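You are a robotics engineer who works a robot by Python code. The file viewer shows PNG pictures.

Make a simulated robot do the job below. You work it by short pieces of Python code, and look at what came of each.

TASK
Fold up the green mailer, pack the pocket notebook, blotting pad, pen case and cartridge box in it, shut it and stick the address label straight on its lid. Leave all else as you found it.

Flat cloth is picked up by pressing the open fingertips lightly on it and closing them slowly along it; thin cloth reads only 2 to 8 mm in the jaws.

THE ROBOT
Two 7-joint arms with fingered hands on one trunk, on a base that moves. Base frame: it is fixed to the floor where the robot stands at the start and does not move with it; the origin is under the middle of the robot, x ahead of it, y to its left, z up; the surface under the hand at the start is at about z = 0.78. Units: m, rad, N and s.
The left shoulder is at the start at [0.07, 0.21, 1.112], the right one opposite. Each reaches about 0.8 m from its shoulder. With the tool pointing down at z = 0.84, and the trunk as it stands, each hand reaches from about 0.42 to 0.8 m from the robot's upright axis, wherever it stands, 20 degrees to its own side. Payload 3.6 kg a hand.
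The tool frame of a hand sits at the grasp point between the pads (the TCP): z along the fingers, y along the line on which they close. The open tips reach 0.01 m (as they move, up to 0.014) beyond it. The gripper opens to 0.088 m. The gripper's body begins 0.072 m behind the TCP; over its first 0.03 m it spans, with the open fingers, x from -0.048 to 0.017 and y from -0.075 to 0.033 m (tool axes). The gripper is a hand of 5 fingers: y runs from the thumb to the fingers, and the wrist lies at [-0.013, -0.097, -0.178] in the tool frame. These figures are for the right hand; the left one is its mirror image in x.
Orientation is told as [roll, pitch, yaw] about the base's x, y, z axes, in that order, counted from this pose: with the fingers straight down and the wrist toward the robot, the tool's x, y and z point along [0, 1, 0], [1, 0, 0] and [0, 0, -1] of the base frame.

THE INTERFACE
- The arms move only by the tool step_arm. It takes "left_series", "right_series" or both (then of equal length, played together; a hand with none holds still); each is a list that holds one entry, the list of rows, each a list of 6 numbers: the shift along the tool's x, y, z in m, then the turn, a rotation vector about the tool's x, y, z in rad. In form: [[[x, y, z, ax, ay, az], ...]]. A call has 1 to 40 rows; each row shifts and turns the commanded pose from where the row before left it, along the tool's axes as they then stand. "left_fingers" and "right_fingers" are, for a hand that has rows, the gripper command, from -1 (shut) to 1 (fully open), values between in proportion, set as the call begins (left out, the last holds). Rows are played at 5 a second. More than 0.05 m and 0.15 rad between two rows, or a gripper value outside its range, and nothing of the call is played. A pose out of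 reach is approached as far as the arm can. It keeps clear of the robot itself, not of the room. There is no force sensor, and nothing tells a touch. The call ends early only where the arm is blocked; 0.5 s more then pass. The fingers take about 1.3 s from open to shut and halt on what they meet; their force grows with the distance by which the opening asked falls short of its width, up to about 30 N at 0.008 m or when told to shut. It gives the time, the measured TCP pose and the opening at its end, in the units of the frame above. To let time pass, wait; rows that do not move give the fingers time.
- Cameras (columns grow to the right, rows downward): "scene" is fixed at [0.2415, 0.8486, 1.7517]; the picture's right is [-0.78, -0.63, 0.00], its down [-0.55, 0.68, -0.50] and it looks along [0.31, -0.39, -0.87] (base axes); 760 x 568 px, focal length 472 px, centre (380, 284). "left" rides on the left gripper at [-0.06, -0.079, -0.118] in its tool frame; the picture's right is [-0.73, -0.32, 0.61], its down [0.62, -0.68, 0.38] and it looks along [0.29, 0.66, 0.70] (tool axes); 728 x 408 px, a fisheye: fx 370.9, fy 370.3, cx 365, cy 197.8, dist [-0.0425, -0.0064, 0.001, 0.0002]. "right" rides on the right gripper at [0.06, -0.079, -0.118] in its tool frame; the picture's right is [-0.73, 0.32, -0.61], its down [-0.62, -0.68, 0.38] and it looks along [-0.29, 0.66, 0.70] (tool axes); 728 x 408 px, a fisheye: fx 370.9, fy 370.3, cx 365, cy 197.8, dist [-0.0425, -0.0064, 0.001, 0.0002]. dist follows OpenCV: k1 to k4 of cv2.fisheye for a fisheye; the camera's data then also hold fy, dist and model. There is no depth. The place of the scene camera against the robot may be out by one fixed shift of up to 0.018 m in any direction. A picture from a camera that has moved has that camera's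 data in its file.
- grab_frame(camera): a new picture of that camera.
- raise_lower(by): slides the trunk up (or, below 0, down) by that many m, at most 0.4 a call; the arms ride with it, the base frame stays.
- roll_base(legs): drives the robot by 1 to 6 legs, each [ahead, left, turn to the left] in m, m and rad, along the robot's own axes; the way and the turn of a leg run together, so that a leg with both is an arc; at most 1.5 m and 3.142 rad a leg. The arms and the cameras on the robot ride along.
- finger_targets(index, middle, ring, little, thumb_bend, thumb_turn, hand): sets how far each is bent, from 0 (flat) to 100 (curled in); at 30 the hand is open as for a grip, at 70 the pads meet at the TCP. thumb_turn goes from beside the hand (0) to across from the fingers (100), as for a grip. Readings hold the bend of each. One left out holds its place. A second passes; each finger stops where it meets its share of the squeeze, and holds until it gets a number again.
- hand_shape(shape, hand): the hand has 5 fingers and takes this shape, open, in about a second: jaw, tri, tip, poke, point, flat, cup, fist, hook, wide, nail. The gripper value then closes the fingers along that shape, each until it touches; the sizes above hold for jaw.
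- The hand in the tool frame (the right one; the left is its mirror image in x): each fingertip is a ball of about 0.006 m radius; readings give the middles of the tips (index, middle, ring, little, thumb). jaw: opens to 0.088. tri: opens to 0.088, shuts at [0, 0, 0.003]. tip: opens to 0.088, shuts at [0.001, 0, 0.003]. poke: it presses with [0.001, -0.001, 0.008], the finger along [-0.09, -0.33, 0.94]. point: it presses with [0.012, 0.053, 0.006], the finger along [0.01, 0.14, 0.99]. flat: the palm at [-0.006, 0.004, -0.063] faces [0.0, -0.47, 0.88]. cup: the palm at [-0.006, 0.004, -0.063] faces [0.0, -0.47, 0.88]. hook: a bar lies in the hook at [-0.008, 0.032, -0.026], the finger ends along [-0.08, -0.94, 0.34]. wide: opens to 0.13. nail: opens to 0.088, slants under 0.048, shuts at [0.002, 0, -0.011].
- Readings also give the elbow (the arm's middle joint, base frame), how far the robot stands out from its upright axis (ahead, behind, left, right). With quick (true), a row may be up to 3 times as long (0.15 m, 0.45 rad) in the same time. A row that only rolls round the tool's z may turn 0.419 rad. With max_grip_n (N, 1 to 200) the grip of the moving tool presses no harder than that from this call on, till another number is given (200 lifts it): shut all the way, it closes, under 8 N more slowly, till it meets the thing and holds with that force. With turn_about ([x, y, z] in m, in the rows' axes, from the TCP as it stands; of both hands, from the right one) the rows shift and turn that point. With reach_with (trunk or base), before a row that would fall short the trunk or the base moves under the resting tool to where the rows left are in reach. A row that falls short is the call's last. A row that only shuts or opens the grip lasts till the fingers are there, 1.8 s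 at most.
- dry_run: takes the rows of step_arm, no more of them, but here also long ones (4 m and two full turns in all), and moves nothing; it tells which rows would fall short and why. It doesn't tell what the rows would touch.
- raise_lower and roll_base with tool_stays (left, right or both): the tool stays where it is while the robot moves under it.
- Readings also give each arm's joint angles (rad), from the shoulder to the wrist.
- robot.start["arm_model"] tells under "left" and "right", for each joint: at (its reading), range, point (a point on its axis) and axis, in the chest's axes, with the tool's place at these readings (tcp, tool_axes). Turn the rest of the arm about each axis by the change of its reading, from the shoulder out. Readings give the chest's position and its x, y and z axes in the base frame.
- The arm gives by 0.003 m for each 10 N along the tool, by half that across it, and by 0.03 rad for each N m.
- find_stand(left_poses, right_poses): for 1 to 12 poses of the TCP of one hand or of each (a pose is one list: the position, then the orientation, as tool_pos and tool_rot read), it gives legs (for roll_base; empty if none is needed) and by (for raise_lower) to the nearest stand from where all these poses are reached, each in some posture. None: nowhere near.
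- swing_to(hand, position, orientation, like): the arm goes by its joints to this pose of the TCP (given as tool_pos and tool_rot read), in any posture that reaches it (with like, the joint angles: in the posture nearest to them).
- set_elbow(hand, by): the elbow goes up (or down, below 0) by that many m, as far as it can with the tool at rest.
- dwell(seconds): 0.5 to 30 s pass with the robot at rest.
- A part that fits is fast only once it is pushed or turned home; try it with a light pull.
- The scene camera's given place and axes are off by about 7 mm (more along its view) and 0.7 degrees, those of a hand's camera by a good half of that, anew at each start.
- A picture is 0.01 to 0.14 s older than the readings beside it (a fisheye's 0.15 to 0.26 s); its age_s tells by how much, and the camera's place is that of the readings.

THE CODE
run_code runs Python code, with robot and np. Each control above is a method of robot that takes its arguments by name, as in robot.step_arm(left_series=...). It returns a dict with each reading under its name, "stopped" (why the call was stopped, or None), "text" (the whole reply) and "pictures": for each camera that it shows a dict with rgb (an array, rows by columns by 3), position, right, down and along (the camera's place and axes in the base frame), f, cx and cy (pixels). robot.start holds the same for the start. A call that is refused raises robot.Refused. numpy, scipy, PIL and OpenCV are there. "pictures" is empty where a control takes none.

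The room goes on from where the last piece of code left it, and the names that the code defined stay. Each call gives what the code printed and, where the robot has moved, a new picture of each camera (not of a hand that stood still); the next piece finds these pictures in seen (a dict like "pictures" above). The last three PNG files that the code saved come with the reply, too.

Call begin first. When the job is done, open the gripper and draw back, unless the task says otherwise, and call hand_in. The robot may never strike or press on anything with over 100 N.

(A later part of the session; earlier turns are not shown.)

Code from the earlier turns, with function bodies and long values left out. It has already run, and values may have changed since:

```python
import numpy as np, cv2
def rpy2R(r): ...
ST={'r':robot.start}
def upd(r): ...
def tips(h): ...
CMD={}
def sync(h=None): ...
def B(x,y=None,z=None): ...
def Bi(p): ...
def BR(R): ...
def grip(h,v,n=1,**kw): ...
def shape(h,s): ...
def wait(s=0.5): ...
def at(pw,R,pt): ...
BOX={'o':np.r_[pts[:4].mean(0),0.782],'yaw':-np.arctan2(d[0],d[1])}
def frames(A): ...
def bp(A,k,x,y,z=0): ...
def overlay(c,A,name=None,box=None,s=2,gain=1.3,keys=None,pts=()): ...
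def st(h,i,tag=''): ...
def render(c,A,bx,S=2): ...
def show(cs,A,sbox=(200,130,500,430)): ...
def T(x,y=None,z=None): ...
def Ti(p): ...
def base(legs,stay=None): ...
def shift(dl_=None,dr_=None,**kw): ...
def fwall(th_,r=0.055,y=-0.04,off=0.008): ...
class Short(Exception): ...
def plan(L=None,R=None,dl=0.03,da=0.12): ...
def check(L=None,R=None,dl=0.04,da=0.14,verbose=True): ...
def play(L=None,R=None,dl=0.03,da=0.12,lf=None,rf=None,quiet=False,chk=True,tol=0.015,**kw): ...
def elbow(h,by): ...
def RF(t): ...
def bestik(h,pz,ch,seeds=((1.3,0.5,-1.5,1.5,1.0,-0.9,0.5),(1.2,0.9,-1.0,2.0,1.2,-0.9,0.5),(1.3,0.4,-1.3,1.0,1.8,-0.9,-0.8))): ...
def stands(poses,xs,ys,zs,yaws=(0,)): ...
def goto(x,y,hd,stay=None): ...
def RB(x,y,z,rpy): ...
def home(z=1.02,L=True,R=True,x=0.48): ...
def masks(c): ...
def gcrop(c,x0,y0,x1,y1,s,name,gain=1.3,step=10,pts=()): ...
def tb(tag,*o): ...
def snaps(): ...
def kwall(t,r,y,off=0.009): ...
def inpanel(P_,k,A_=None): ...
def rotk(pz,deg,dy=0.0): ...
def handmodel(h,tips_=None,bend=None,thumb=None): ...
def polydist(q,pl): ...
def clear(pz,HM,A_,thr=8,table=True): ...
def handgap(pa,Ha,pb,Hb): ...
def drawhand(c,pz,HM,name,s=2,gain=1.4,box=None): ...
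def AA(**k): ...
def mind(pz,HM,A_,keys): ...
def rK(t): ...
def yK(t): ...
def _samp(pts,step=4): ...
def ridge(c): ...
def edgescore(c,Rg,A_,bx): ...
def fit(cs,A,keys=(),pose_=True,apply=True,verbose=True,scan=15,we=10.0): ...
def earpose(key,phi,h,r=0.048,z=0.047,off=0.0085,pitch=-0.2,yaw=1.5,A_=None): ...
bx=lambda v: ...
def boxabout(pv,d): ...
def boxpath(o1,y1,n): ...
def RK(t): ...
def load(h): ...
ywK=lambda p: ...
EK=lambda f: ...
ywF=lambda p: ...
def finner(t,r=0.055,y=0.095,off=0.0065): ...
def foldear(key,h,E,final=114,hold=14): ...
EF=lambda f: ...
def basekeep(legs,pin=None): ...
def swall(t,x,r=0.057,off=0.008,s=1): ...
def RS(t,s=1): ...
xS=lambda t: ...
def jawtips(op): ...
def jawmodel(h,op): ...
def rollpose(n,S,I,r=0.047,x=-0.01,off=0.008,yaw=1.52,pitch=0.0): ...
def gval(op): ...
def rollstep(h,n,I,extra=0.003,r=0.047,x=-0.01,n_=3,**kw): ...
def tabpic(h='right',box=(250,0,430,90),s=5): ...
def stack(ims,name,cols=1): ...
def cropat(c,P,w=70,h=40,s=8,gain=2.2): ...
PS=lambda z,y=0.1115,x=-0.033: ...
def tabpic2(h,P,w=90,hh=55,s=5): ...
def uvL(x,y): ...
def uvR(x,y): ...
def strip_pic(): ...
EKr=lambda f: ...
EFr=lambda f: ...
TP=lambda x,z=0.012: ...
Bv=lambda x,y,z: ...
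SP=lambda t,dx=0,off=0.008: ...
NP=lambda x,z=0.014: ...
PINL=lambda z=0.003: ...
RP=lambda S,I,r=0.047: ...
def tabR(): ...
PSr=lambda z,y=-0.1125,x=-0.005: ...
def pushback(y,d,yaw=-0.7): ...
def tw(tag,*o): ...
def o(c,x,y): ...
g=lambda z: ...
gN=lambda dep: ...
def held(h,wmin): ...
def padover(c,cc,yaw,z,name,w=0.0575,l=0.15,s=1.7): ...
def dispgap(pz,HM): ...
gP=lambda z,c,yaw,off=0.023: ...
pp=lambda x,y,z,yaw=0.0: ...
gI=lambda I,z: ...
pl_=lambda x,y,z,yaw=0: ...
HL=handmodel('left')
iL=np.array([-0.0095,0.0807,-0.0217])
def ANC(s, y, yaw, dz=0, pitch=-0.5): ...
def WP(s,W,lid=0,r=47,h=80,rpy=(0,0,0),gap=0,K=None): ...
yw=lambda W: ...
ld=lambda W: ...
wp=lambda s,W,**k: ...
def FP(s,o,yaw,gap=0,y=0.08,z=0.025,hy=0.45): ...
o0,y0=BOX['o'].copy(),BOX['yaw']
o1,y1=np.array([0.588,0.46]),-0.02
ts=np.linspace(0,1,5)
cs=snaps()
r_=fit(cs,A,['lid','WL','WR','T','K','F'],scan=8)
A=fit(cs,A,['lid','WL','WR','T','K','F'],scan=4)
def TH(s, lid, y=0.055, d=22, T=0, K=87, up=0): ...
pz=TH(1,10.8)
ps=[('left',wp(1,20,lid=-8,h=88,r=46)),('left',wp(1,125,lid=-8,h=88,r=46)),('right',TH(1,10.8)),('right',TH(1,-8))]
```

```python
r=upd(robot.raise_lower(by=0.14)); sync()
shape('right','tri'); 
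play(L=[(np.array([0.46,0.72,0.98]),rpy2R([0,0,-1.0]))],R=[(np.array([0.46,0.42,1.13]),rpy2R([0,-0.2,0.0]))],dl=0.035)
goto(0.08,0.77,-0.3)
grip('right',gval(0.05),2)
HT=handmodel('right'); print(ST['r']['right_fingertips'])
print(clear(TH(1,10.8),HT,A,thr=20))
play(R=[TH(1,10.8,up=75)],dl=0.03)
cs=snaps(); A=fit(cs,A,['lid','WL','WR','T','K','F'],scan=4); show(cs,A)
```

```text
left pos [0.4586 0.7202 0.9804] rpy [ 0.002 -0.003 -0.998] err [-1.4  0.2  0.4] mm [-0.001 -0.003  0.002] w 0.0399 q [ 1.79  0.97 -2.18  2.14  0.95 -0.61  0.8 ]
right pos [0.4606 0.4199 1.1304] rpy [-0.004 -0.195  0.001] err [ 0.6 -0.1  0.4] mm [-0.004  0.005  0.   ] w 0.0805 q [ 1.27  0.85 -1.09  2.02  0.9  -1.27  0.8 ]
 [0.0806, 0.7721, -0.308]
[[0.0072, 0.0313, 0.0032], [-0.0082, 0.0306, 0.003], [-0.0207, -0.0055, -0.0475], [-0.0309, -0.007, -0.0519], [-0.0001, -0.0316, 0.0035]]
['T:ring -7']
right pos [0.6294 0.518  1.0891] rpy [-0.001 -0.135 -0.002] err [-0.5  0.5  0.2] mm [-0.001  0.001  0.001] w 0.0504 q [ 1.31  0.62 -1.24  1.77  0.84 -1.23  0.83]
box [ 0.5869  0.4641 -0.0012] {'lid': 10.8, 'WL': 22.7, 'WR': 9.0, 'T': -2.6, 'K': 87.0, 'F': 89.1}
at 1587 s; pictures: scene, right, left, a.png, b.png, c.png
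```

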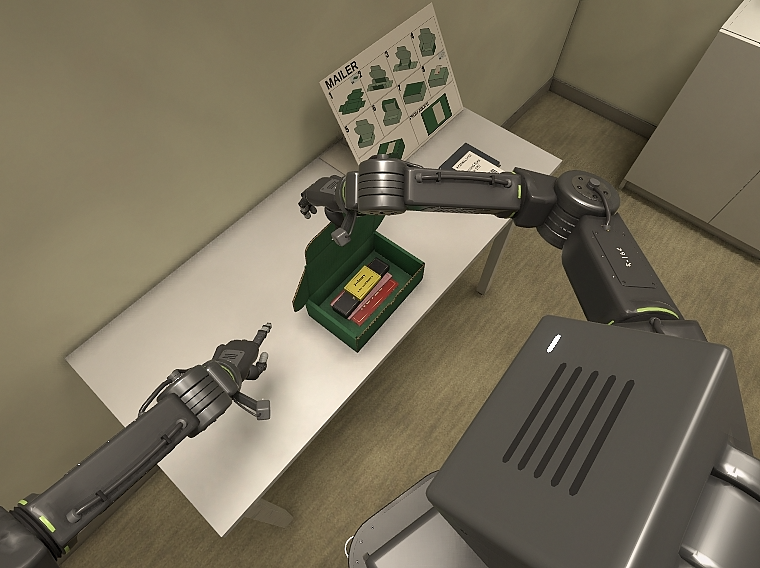

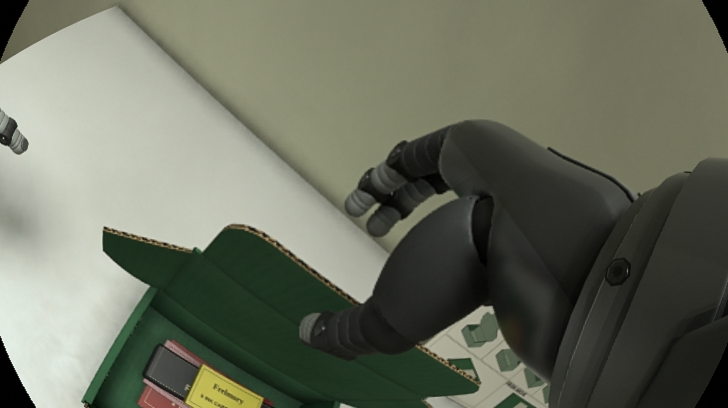

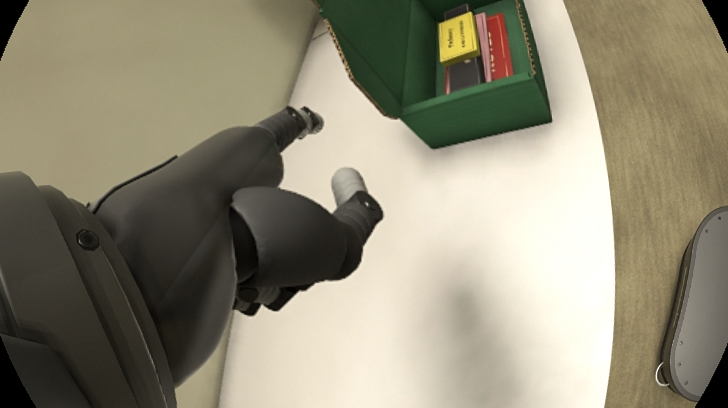

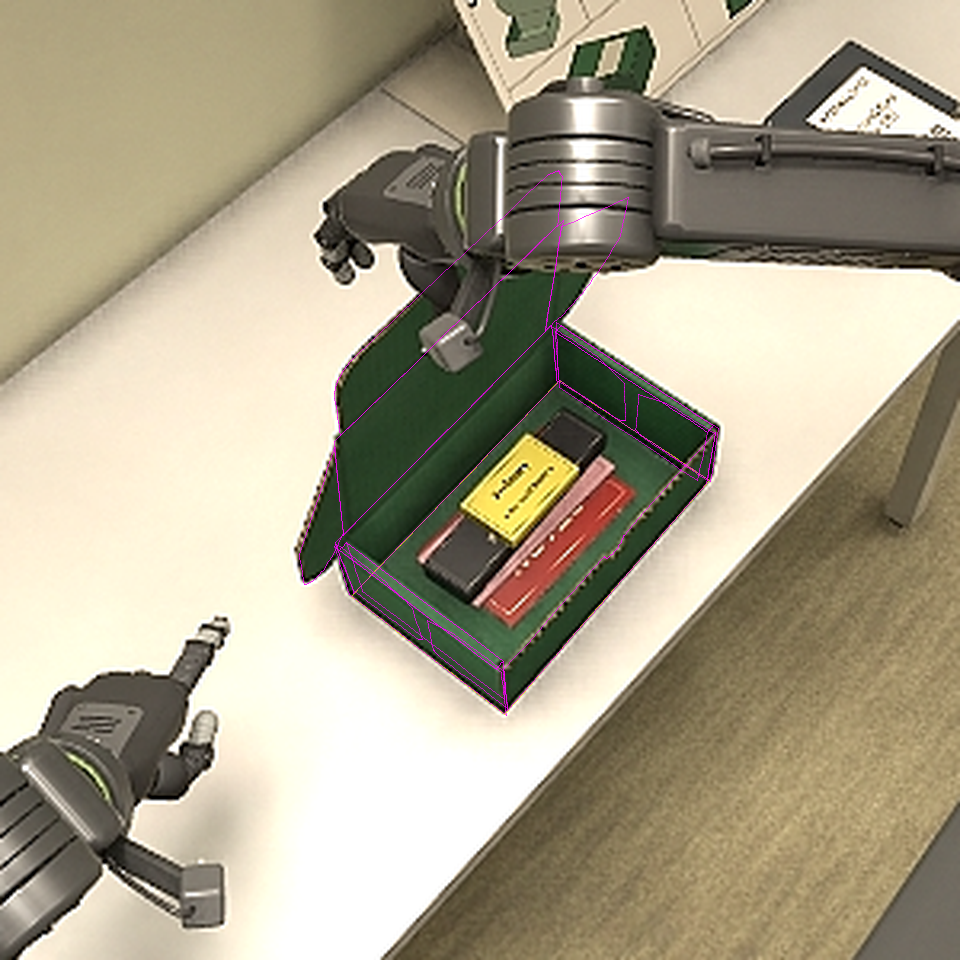

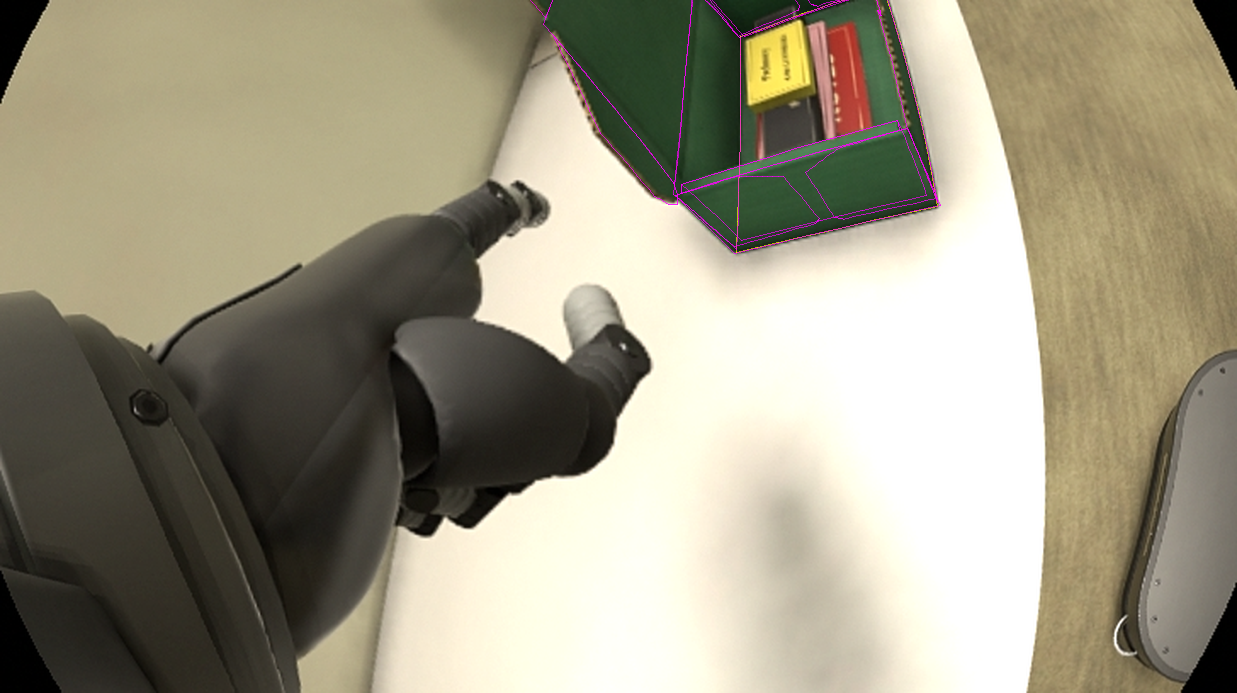

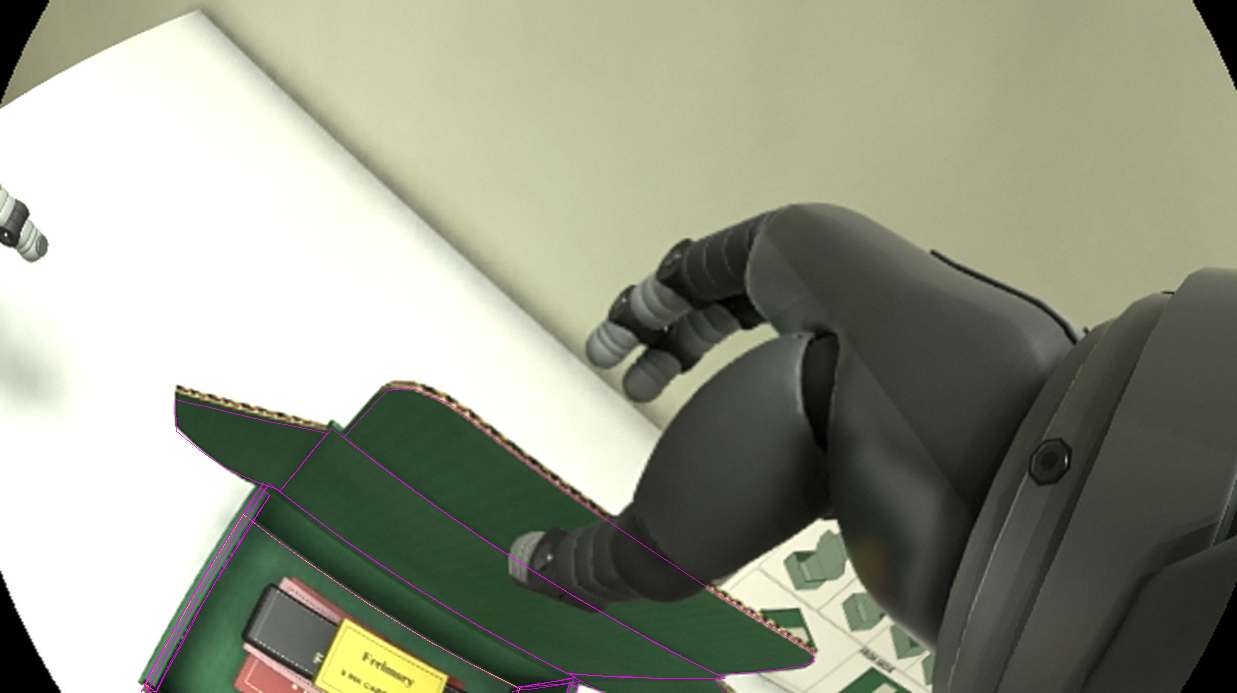

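```python
A['T']=-1; A['WR']=3
print(clear(TH(1,10.8,d=42),HT,A,thr=20))
play(R=[TH(1,10.8,d=42,T=-1)],dl=0.012)
grip('right',gval(0.02),2); grip('right',-1,3,max_grip_n=20); print(ST['r']['right_grip_width'],load('right'))
play(R=[TH(1,l,d=42,T=0) for l in (5,0,-7)],dl=0.008,da=0.04); print(load('right'))
cs=snaps(); A['lid']=-7; A=fit(cs,A,['lid','WL','T','K'],scan=6); show(cs,A)
```

```text
['T:ring 8']
right pos [0.638  0.519  1.0346] rpy [ 0.002 -0.122 -0.001] err [-0.  -0.1  0.1] mm [ 0.002 -0.003  0.   ] w 0.0504 q [ 1.22  0.59 -1.27  1.7   0.75 -1.14  0.83]
0.0001 (array([ 1. , -0.7, -0.5]), array([ 2., -1.,  0.]))
right pos [0.6944 0.52   1.0339] rpy [ 0.001  0.175 -0.004] err [0.8 1.  0.6] mm [ 0.001  0.    -0.003] w 0.0001 q [ 1.38  0.28 -1.29  1.07  1.09 -1.26  0.48]
(array([0.8, 1. , 0.6]), array([ 1.,  0., -3.]))
box [ 0.5924  0.4668 -0.0351] {'lid': -5.1, 'WL': 18.6, 'T': 1.2, 'K': 87.0}
at 1595 s; pictures: scene, right, a.png, b.png, c.png
```

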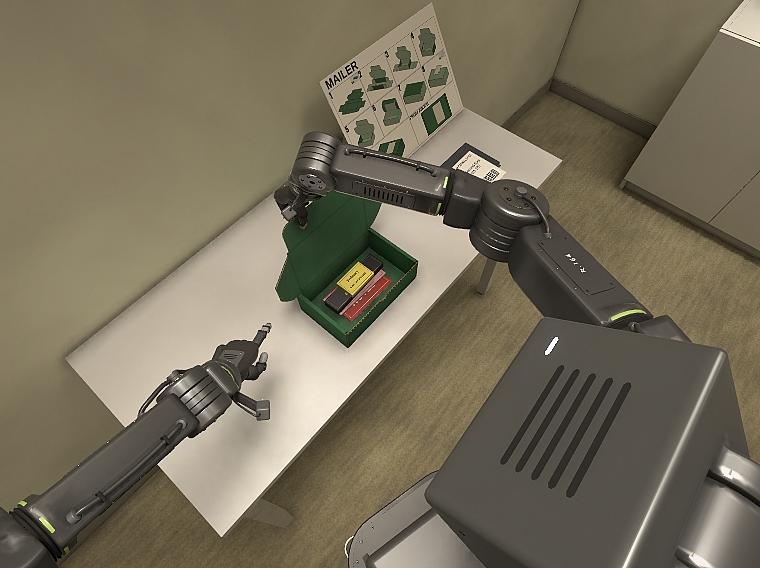

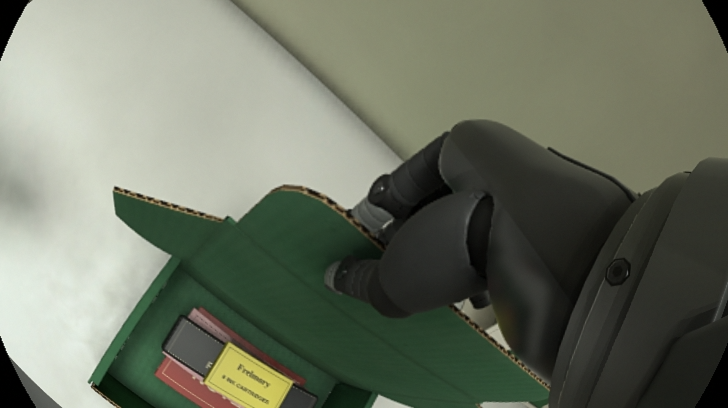

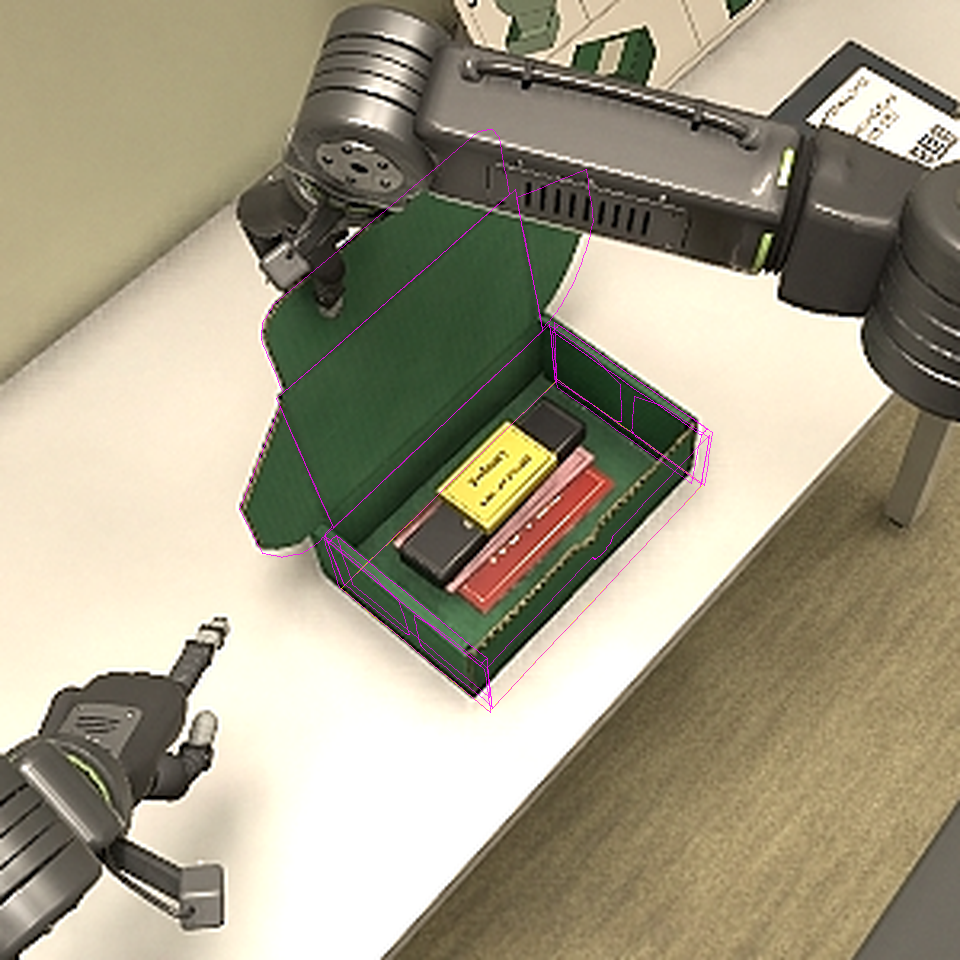

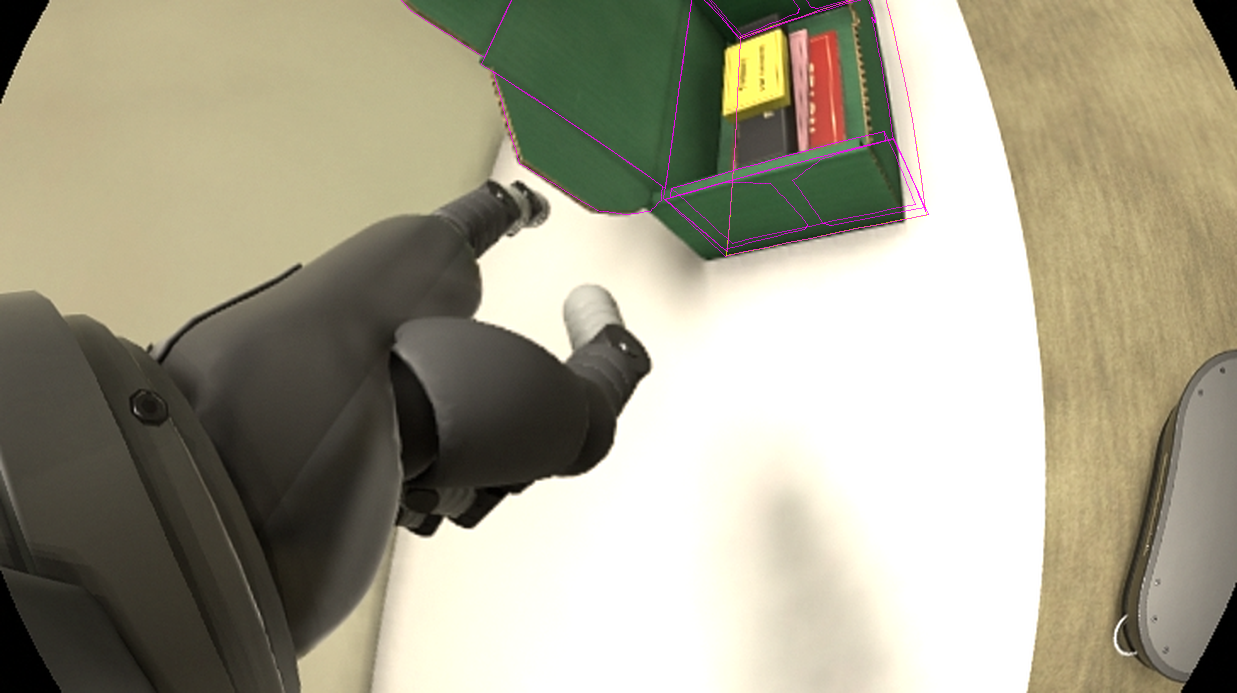

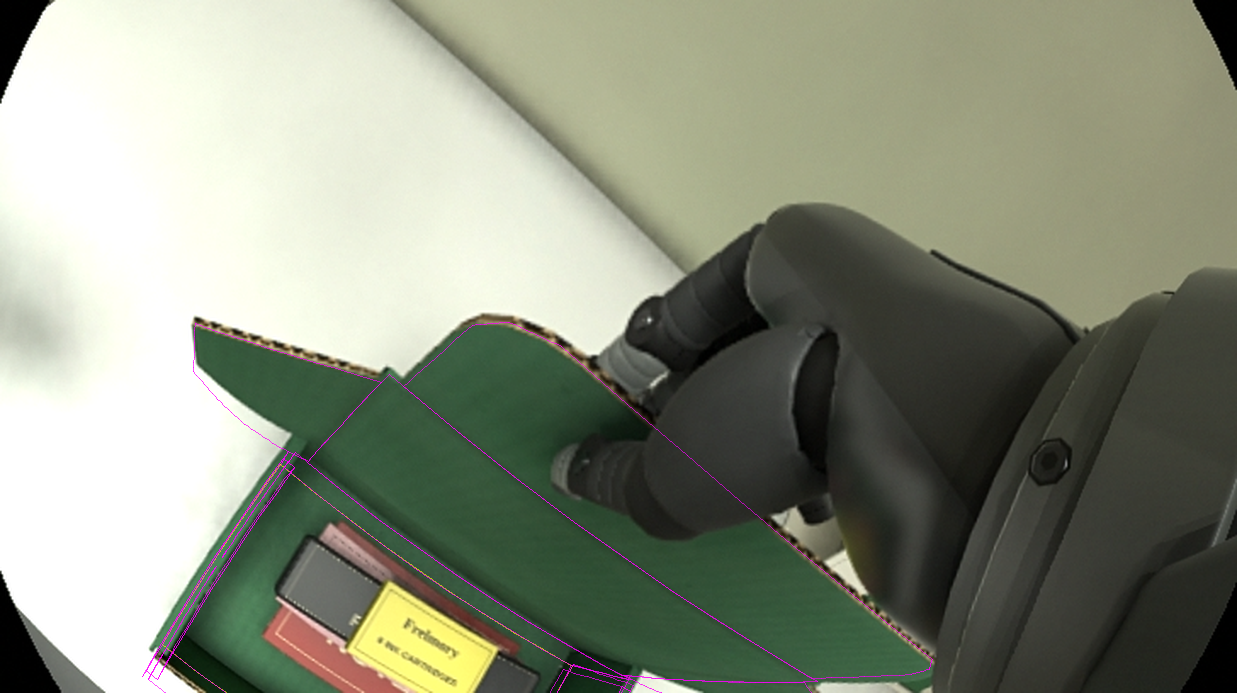

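```python
BOX['o']=np.array([0.603,0.469,0.782]); BOX['yaw']=-0.03; A['lid']=-2
A=fit(cs,A,['lid','WL','T','K','F'],scan=6);A=fit(cs,A,['lid','WL','T','K','F'],scan=3); show(cs,A)
```

```text
box [ 0.603   0.4668 -0.0356] {'lid': -2.0, 'WL': 23.8, 'T': 1.6, 'K': 87.0, 'F': 91.7}
box [ 0.603   0.4668 -0.0356] {'lid': -2.0, 'WL': 23.8, 'T': 1.6, 'K': 87.0, 'F': 91.7}
at 1595 s; pictures: a.png, b.png, c.png
```

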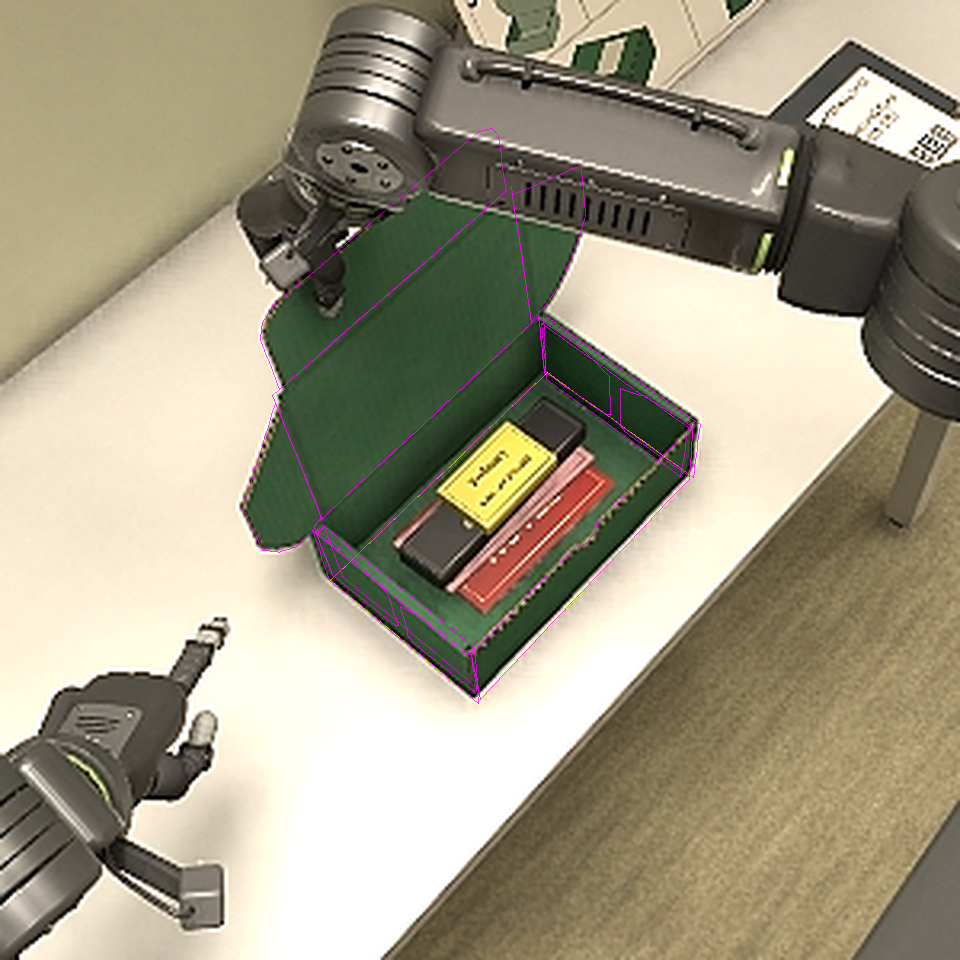

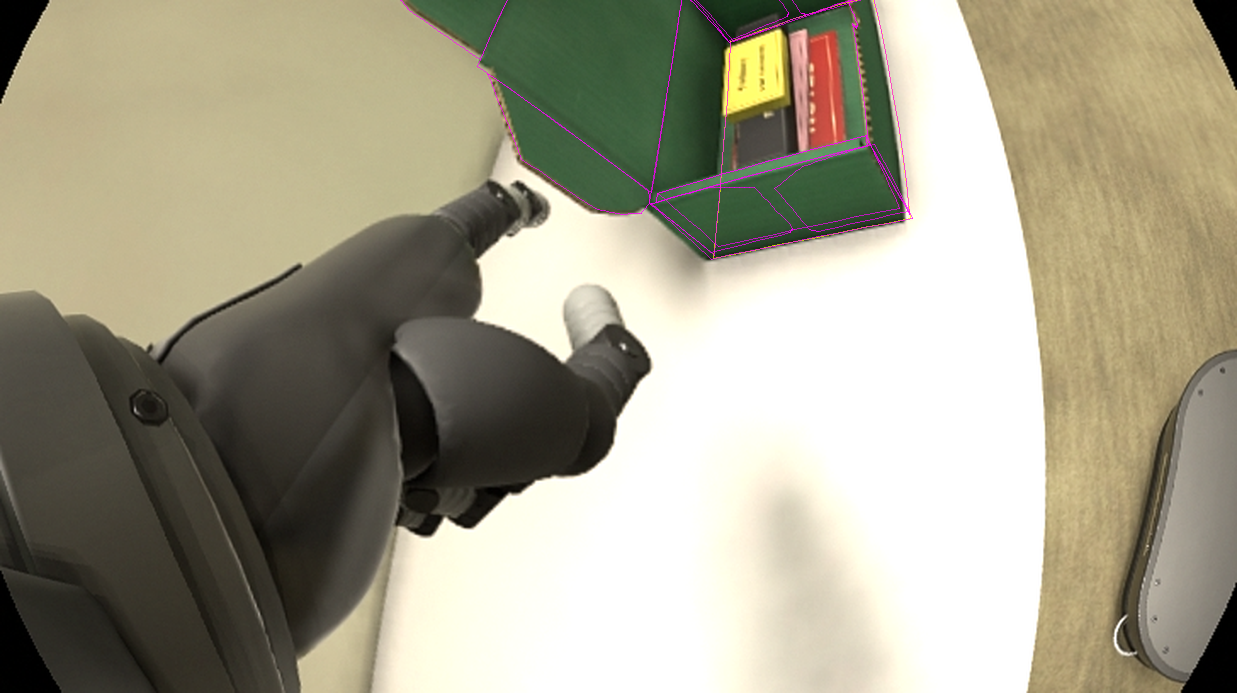

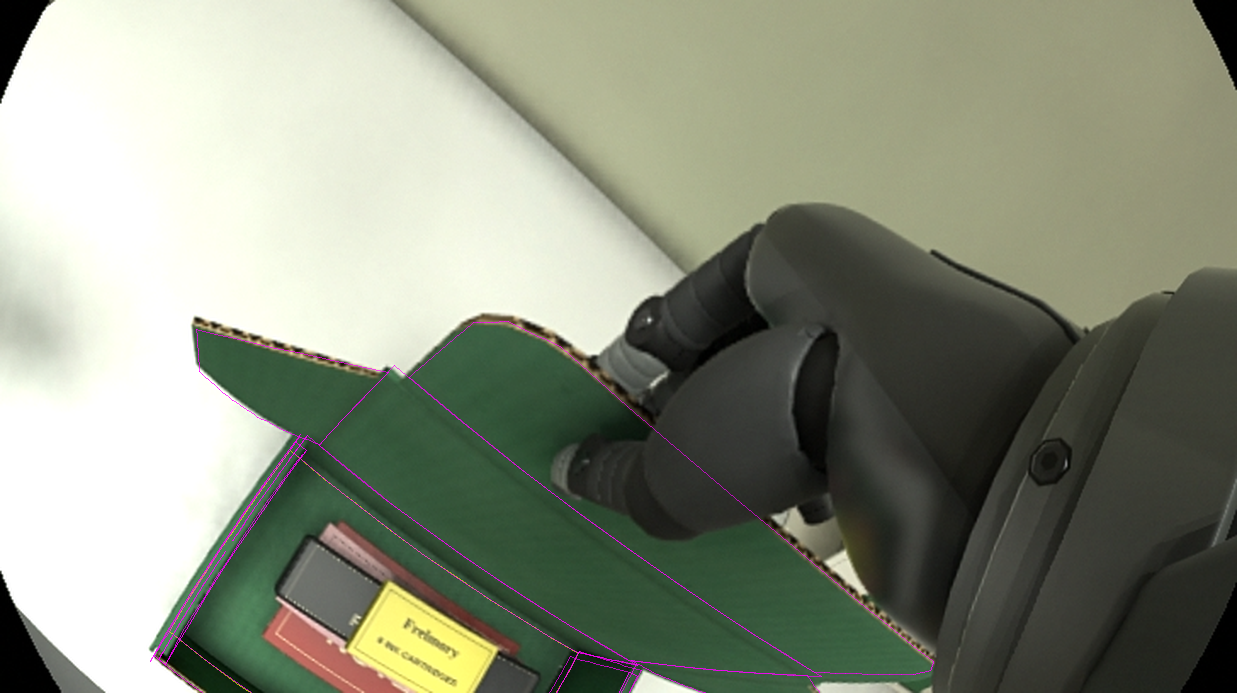

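```python
BOX['o']=np.array([0.6052,0.468,0.782]); A.update(lid=0,T=-3,F=89)
p,R=CMD['right']; print(load('right'))
play(R=[(p+R[:,2]*0.003,R)],dl=0.002,quiet=True); print(load('right'))
wq=lambda s,W,**k:wp(s,W,lid=k.pop('lid',0),h=k.pop('h',90),r=k.pop('r',47),**k)
pl=[at(B(0.06,0.25,0.19),BR(rpy2R([0,0,-1.3])),iL),at(B(0.085,0.2,0.17),BR(rpy2R([0,0,-1.55])),iL),wq(1,23,gap=8)]
for q in pl: print(clear(q,HL,A,thr=20))
play(L=pl,dl=0.03)
play(L=[wq(1,W) for W in (25,35,45,55)],dl=0.007)
cs=snaps(); A['WL']=52; A=fit(cs,A,['lid','WL','T','K'],scan=12); show(cs,A); print(load('right'),inpanel(tips('left')[0],'WL'))
```

```text
(array([-0.1, -0. ,  0.6]), array([ 1.,  0., -5.]))
(array([-0.2,  1.2,  2.9]), array([-1., -2., -5.]))
[]
[]
['WL:index 8']
left pos [0.694  0.7026 0.9242] rpy [ 0.002  0.005 -1.564] err [-1.1  0.3  1.7] mm [ 0.005 -0.002 -0.003] w 0.0399 q [ 1.42  0.54 -1.83  1.13  2.15 -0.76 -0.98]
left pos [0.6468 0.6881 0.9255] rpy [-0.005 -0.002 -1.341] err [-0.3  0.9  1.4] mm [-0.003  0.004  0.006] w 0.0356 q [ 1.61  0.58 -2.13  1.5   1.88 -0.41 -0.33]
box [ 0.6056  0.4665 -0.0375] {'lid': 0.0, 'WL': 52.4, 'T': -2.6, 'K': 87.0}
(array([0.2, 0.8, 2.6]), array([-0., -1., -7.])) [[231. 158.  -9.]]
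at 1601 s; pictures: scene, left, a.png, b.png, c.png
```

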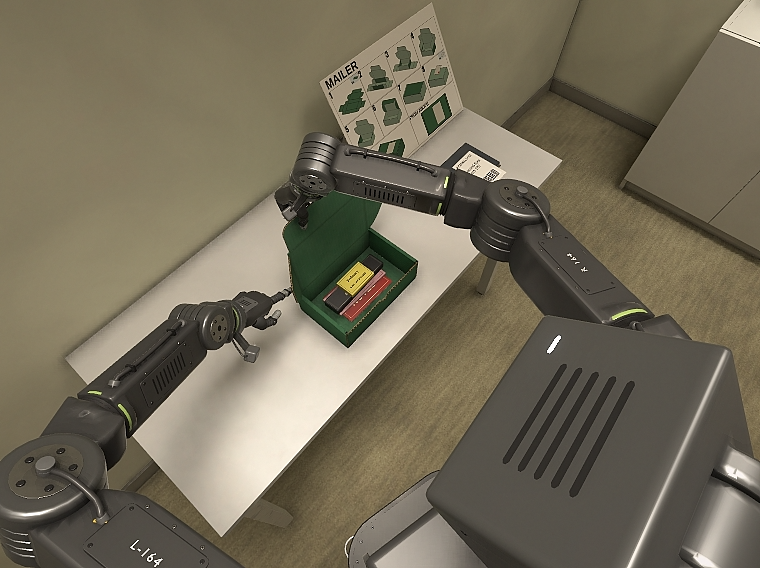

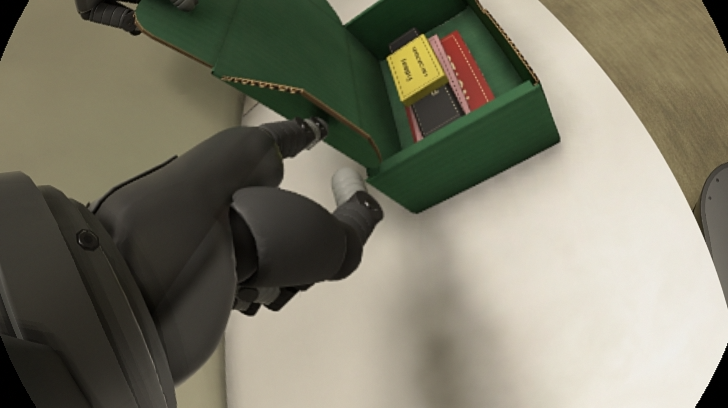

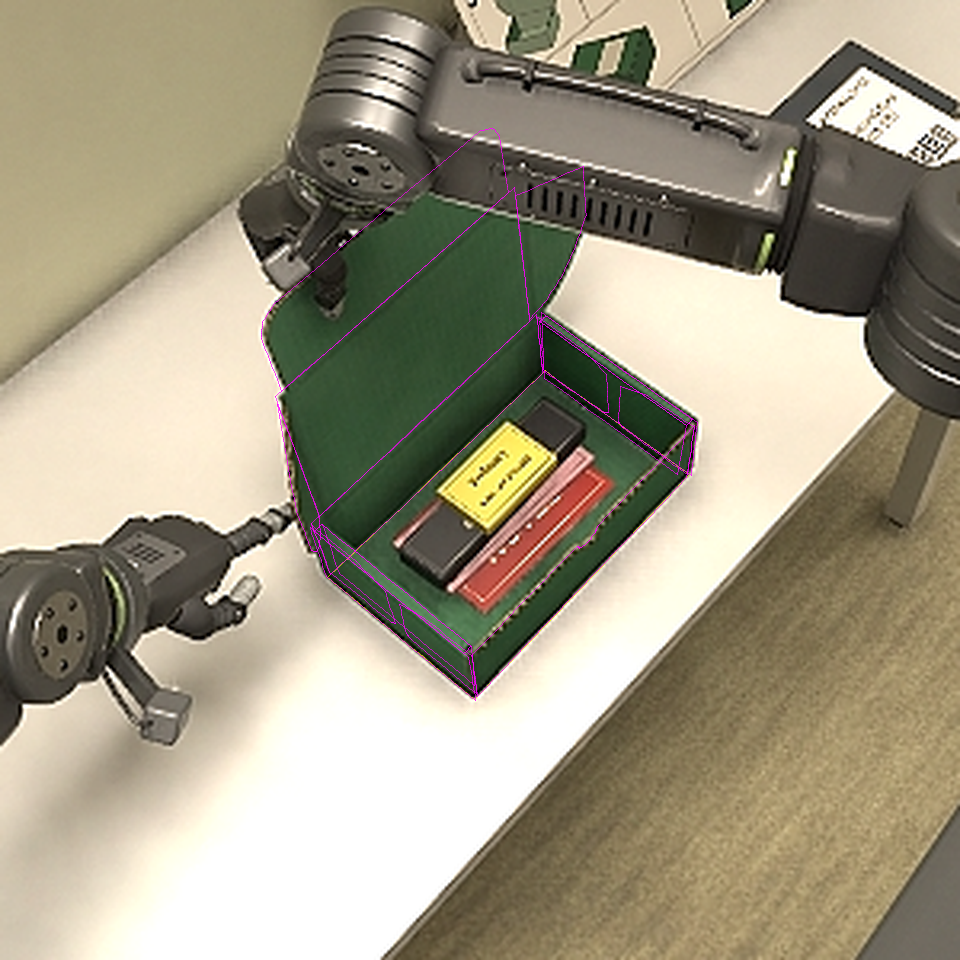

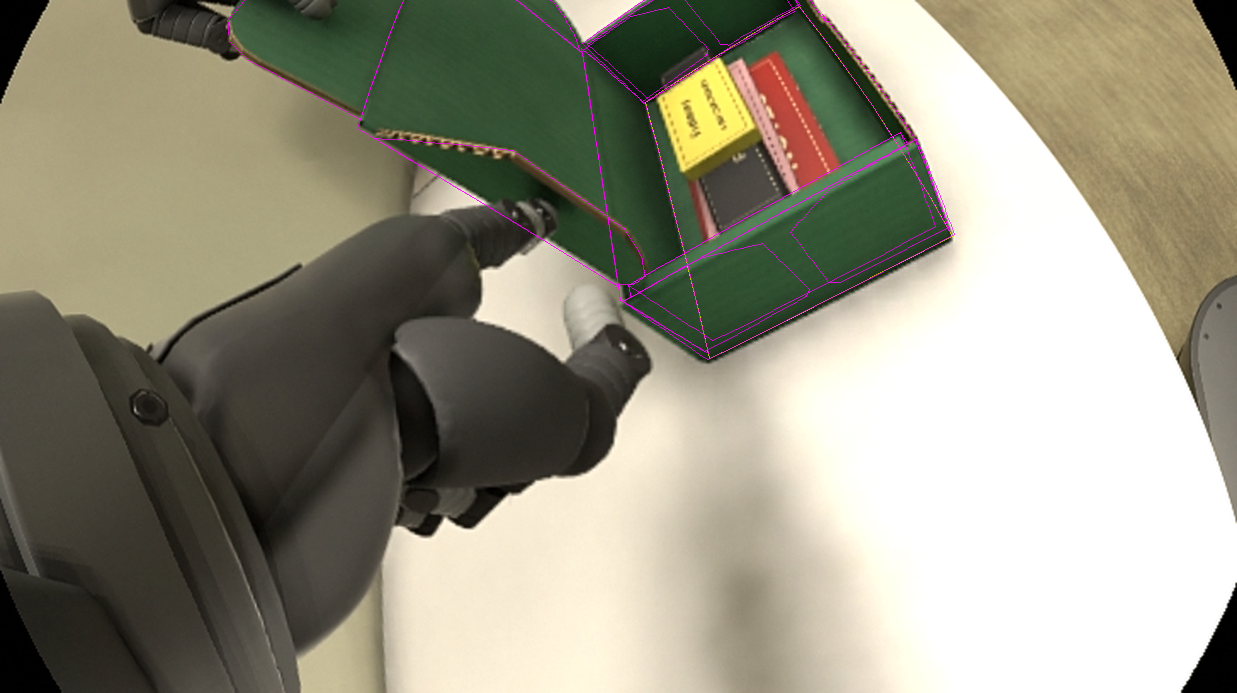

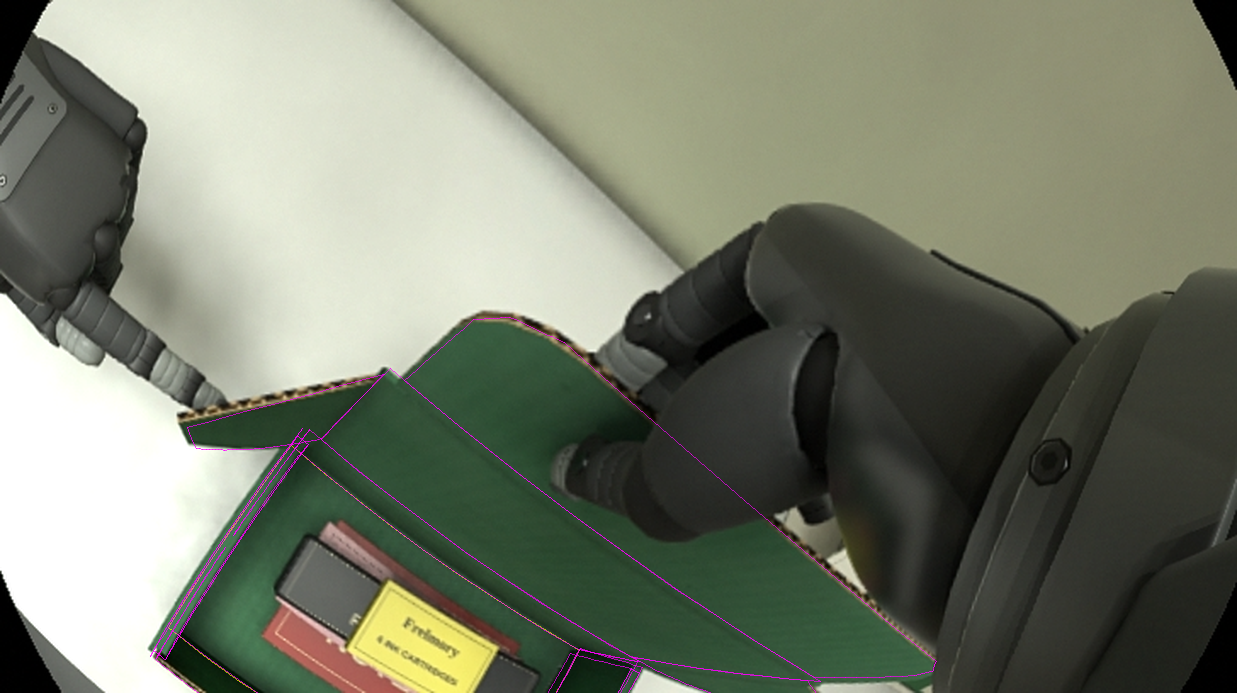

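```python
play(L=[wq(1,W,r=45) for W in (65,75,85,95,102)],dl=0.007)
cs=snaps(); A['WL']=98; A=fit(cs,A,['lid','WL','T'],scan=12); show(cs,A); print(load('right'),inpanel(tips('left')[0],'WL'))
```

```text
left pos [0.6045 0.6417 0.9251] rpy [-0.     0.003 -0.951] err [-0.2  0.3  0.4] mm [0.002 0.002 0.001] w 0.0437 q [ 1.56  0.51 -2.02  1.71  0.9  -0.64  0.97]
box [ 0.6056  0.465  -0.0338] {'lid': 0.0, 'WL': 110.4, 'T': -2.3}
(array([ 0.6, -1.4,  2.5]), array([-2.,  1., -4.])) [[239. 159.  -9.]]
at 1606 s; pictures: scene, left, a.png, b.png, c.png
```

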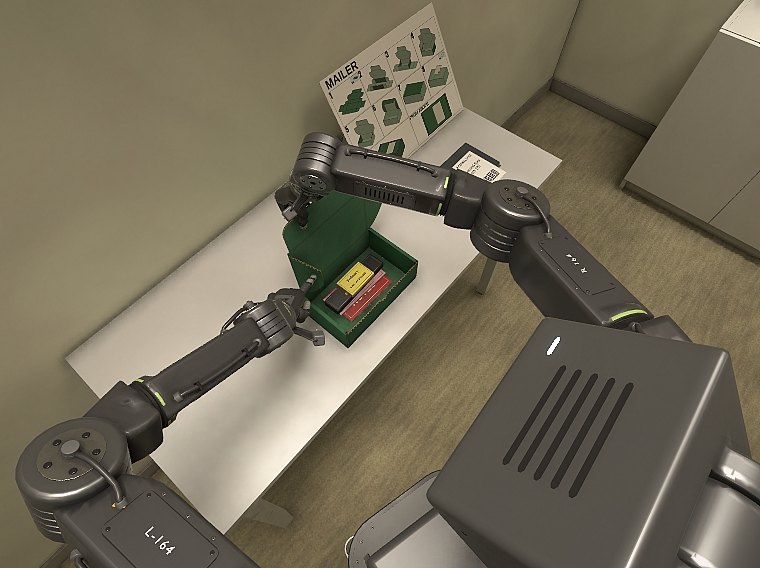

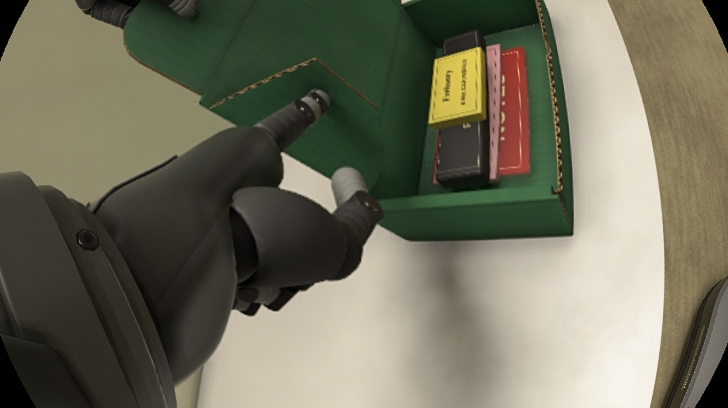

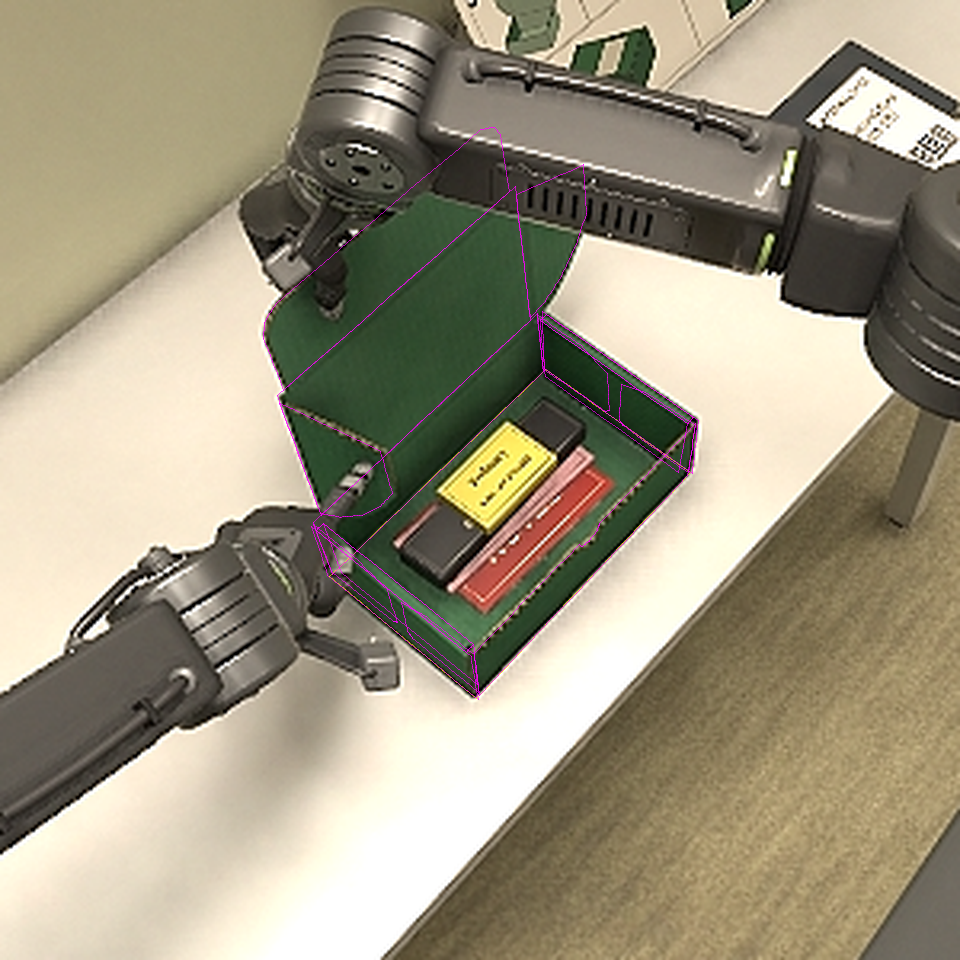

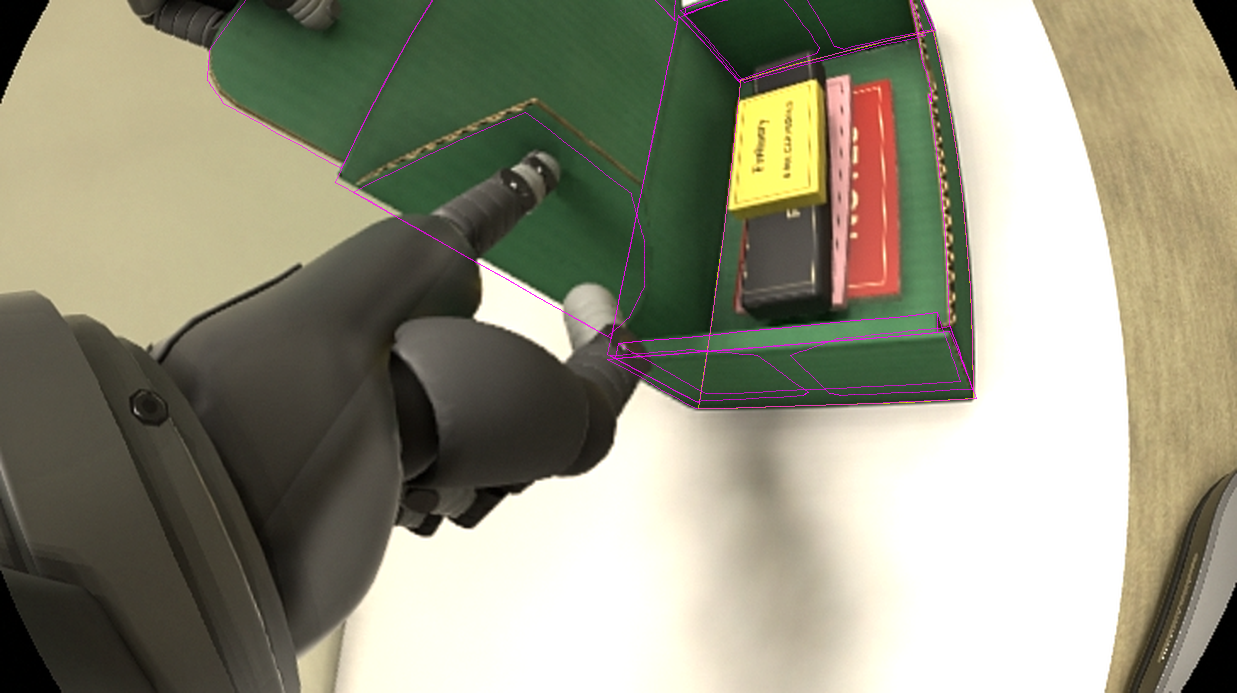

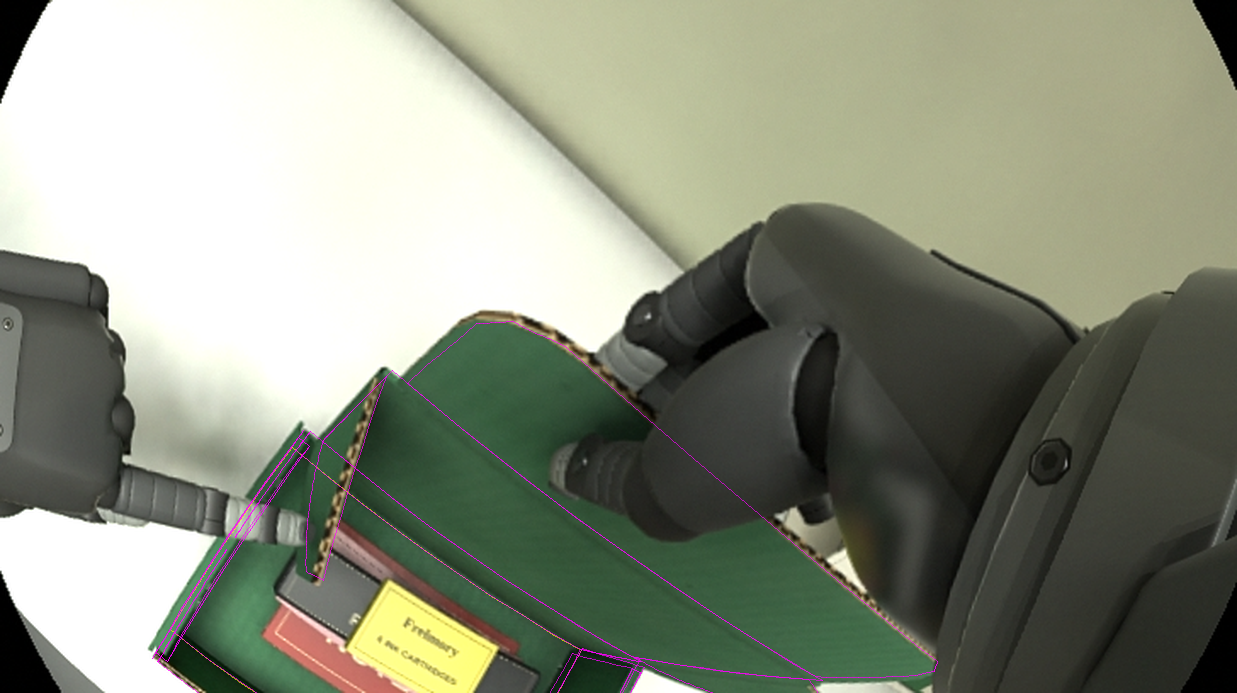

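```python
play(L=[wq(1,W,r=43) for W in (108,115)],dl=0.006)
cs=snaps(); A1=fit(cs,AA(WL=120),['WL'],scan=12,pose_=False); print(inpanel(tips('left')[0],'WL',A1))
wait(7)
play(L=[wq(1,W,r=45) for W in (100,85,70)]+[wq(1,65,gap=15)],dl=0.012)
wait(1); cs=snaps(); A['WL']=92; A=fit(cs,A,['lid','WL','T'],scan=15); show(cs,A)
```

```text
left pos [0.5997 0.625  0.9245] rpy [-0.005  0.    -0.853] err [-1.  -1.4  0. ] mm [-0.003  0.004  0.002] w 0.0436 q [ 1.52  0.46 -1.98  1.71  0.83 -0.74  1.11]
box [ 0.6056  0.465  -0.0338] {'WL': 126.0}
[[241. 144. -11.]]
left pos [0.6409 0.6887 0.924 ] rpy [-0.003 -0.004 -1.255] err [-0.4 -1.6 -0. ] mm [-0.005  0.002  0.001] w 0.04 q [ 1.6   0.6  -2.12  1.55  1.62 -0.39 -0.02]
box [ 0.6063  0.4661 -0.0377] {'lid': 0.0, 'WL': 95.0, 'T': -1.6}
at 1619 s; pictures: scene, left, a.png, b.png, c.png
```

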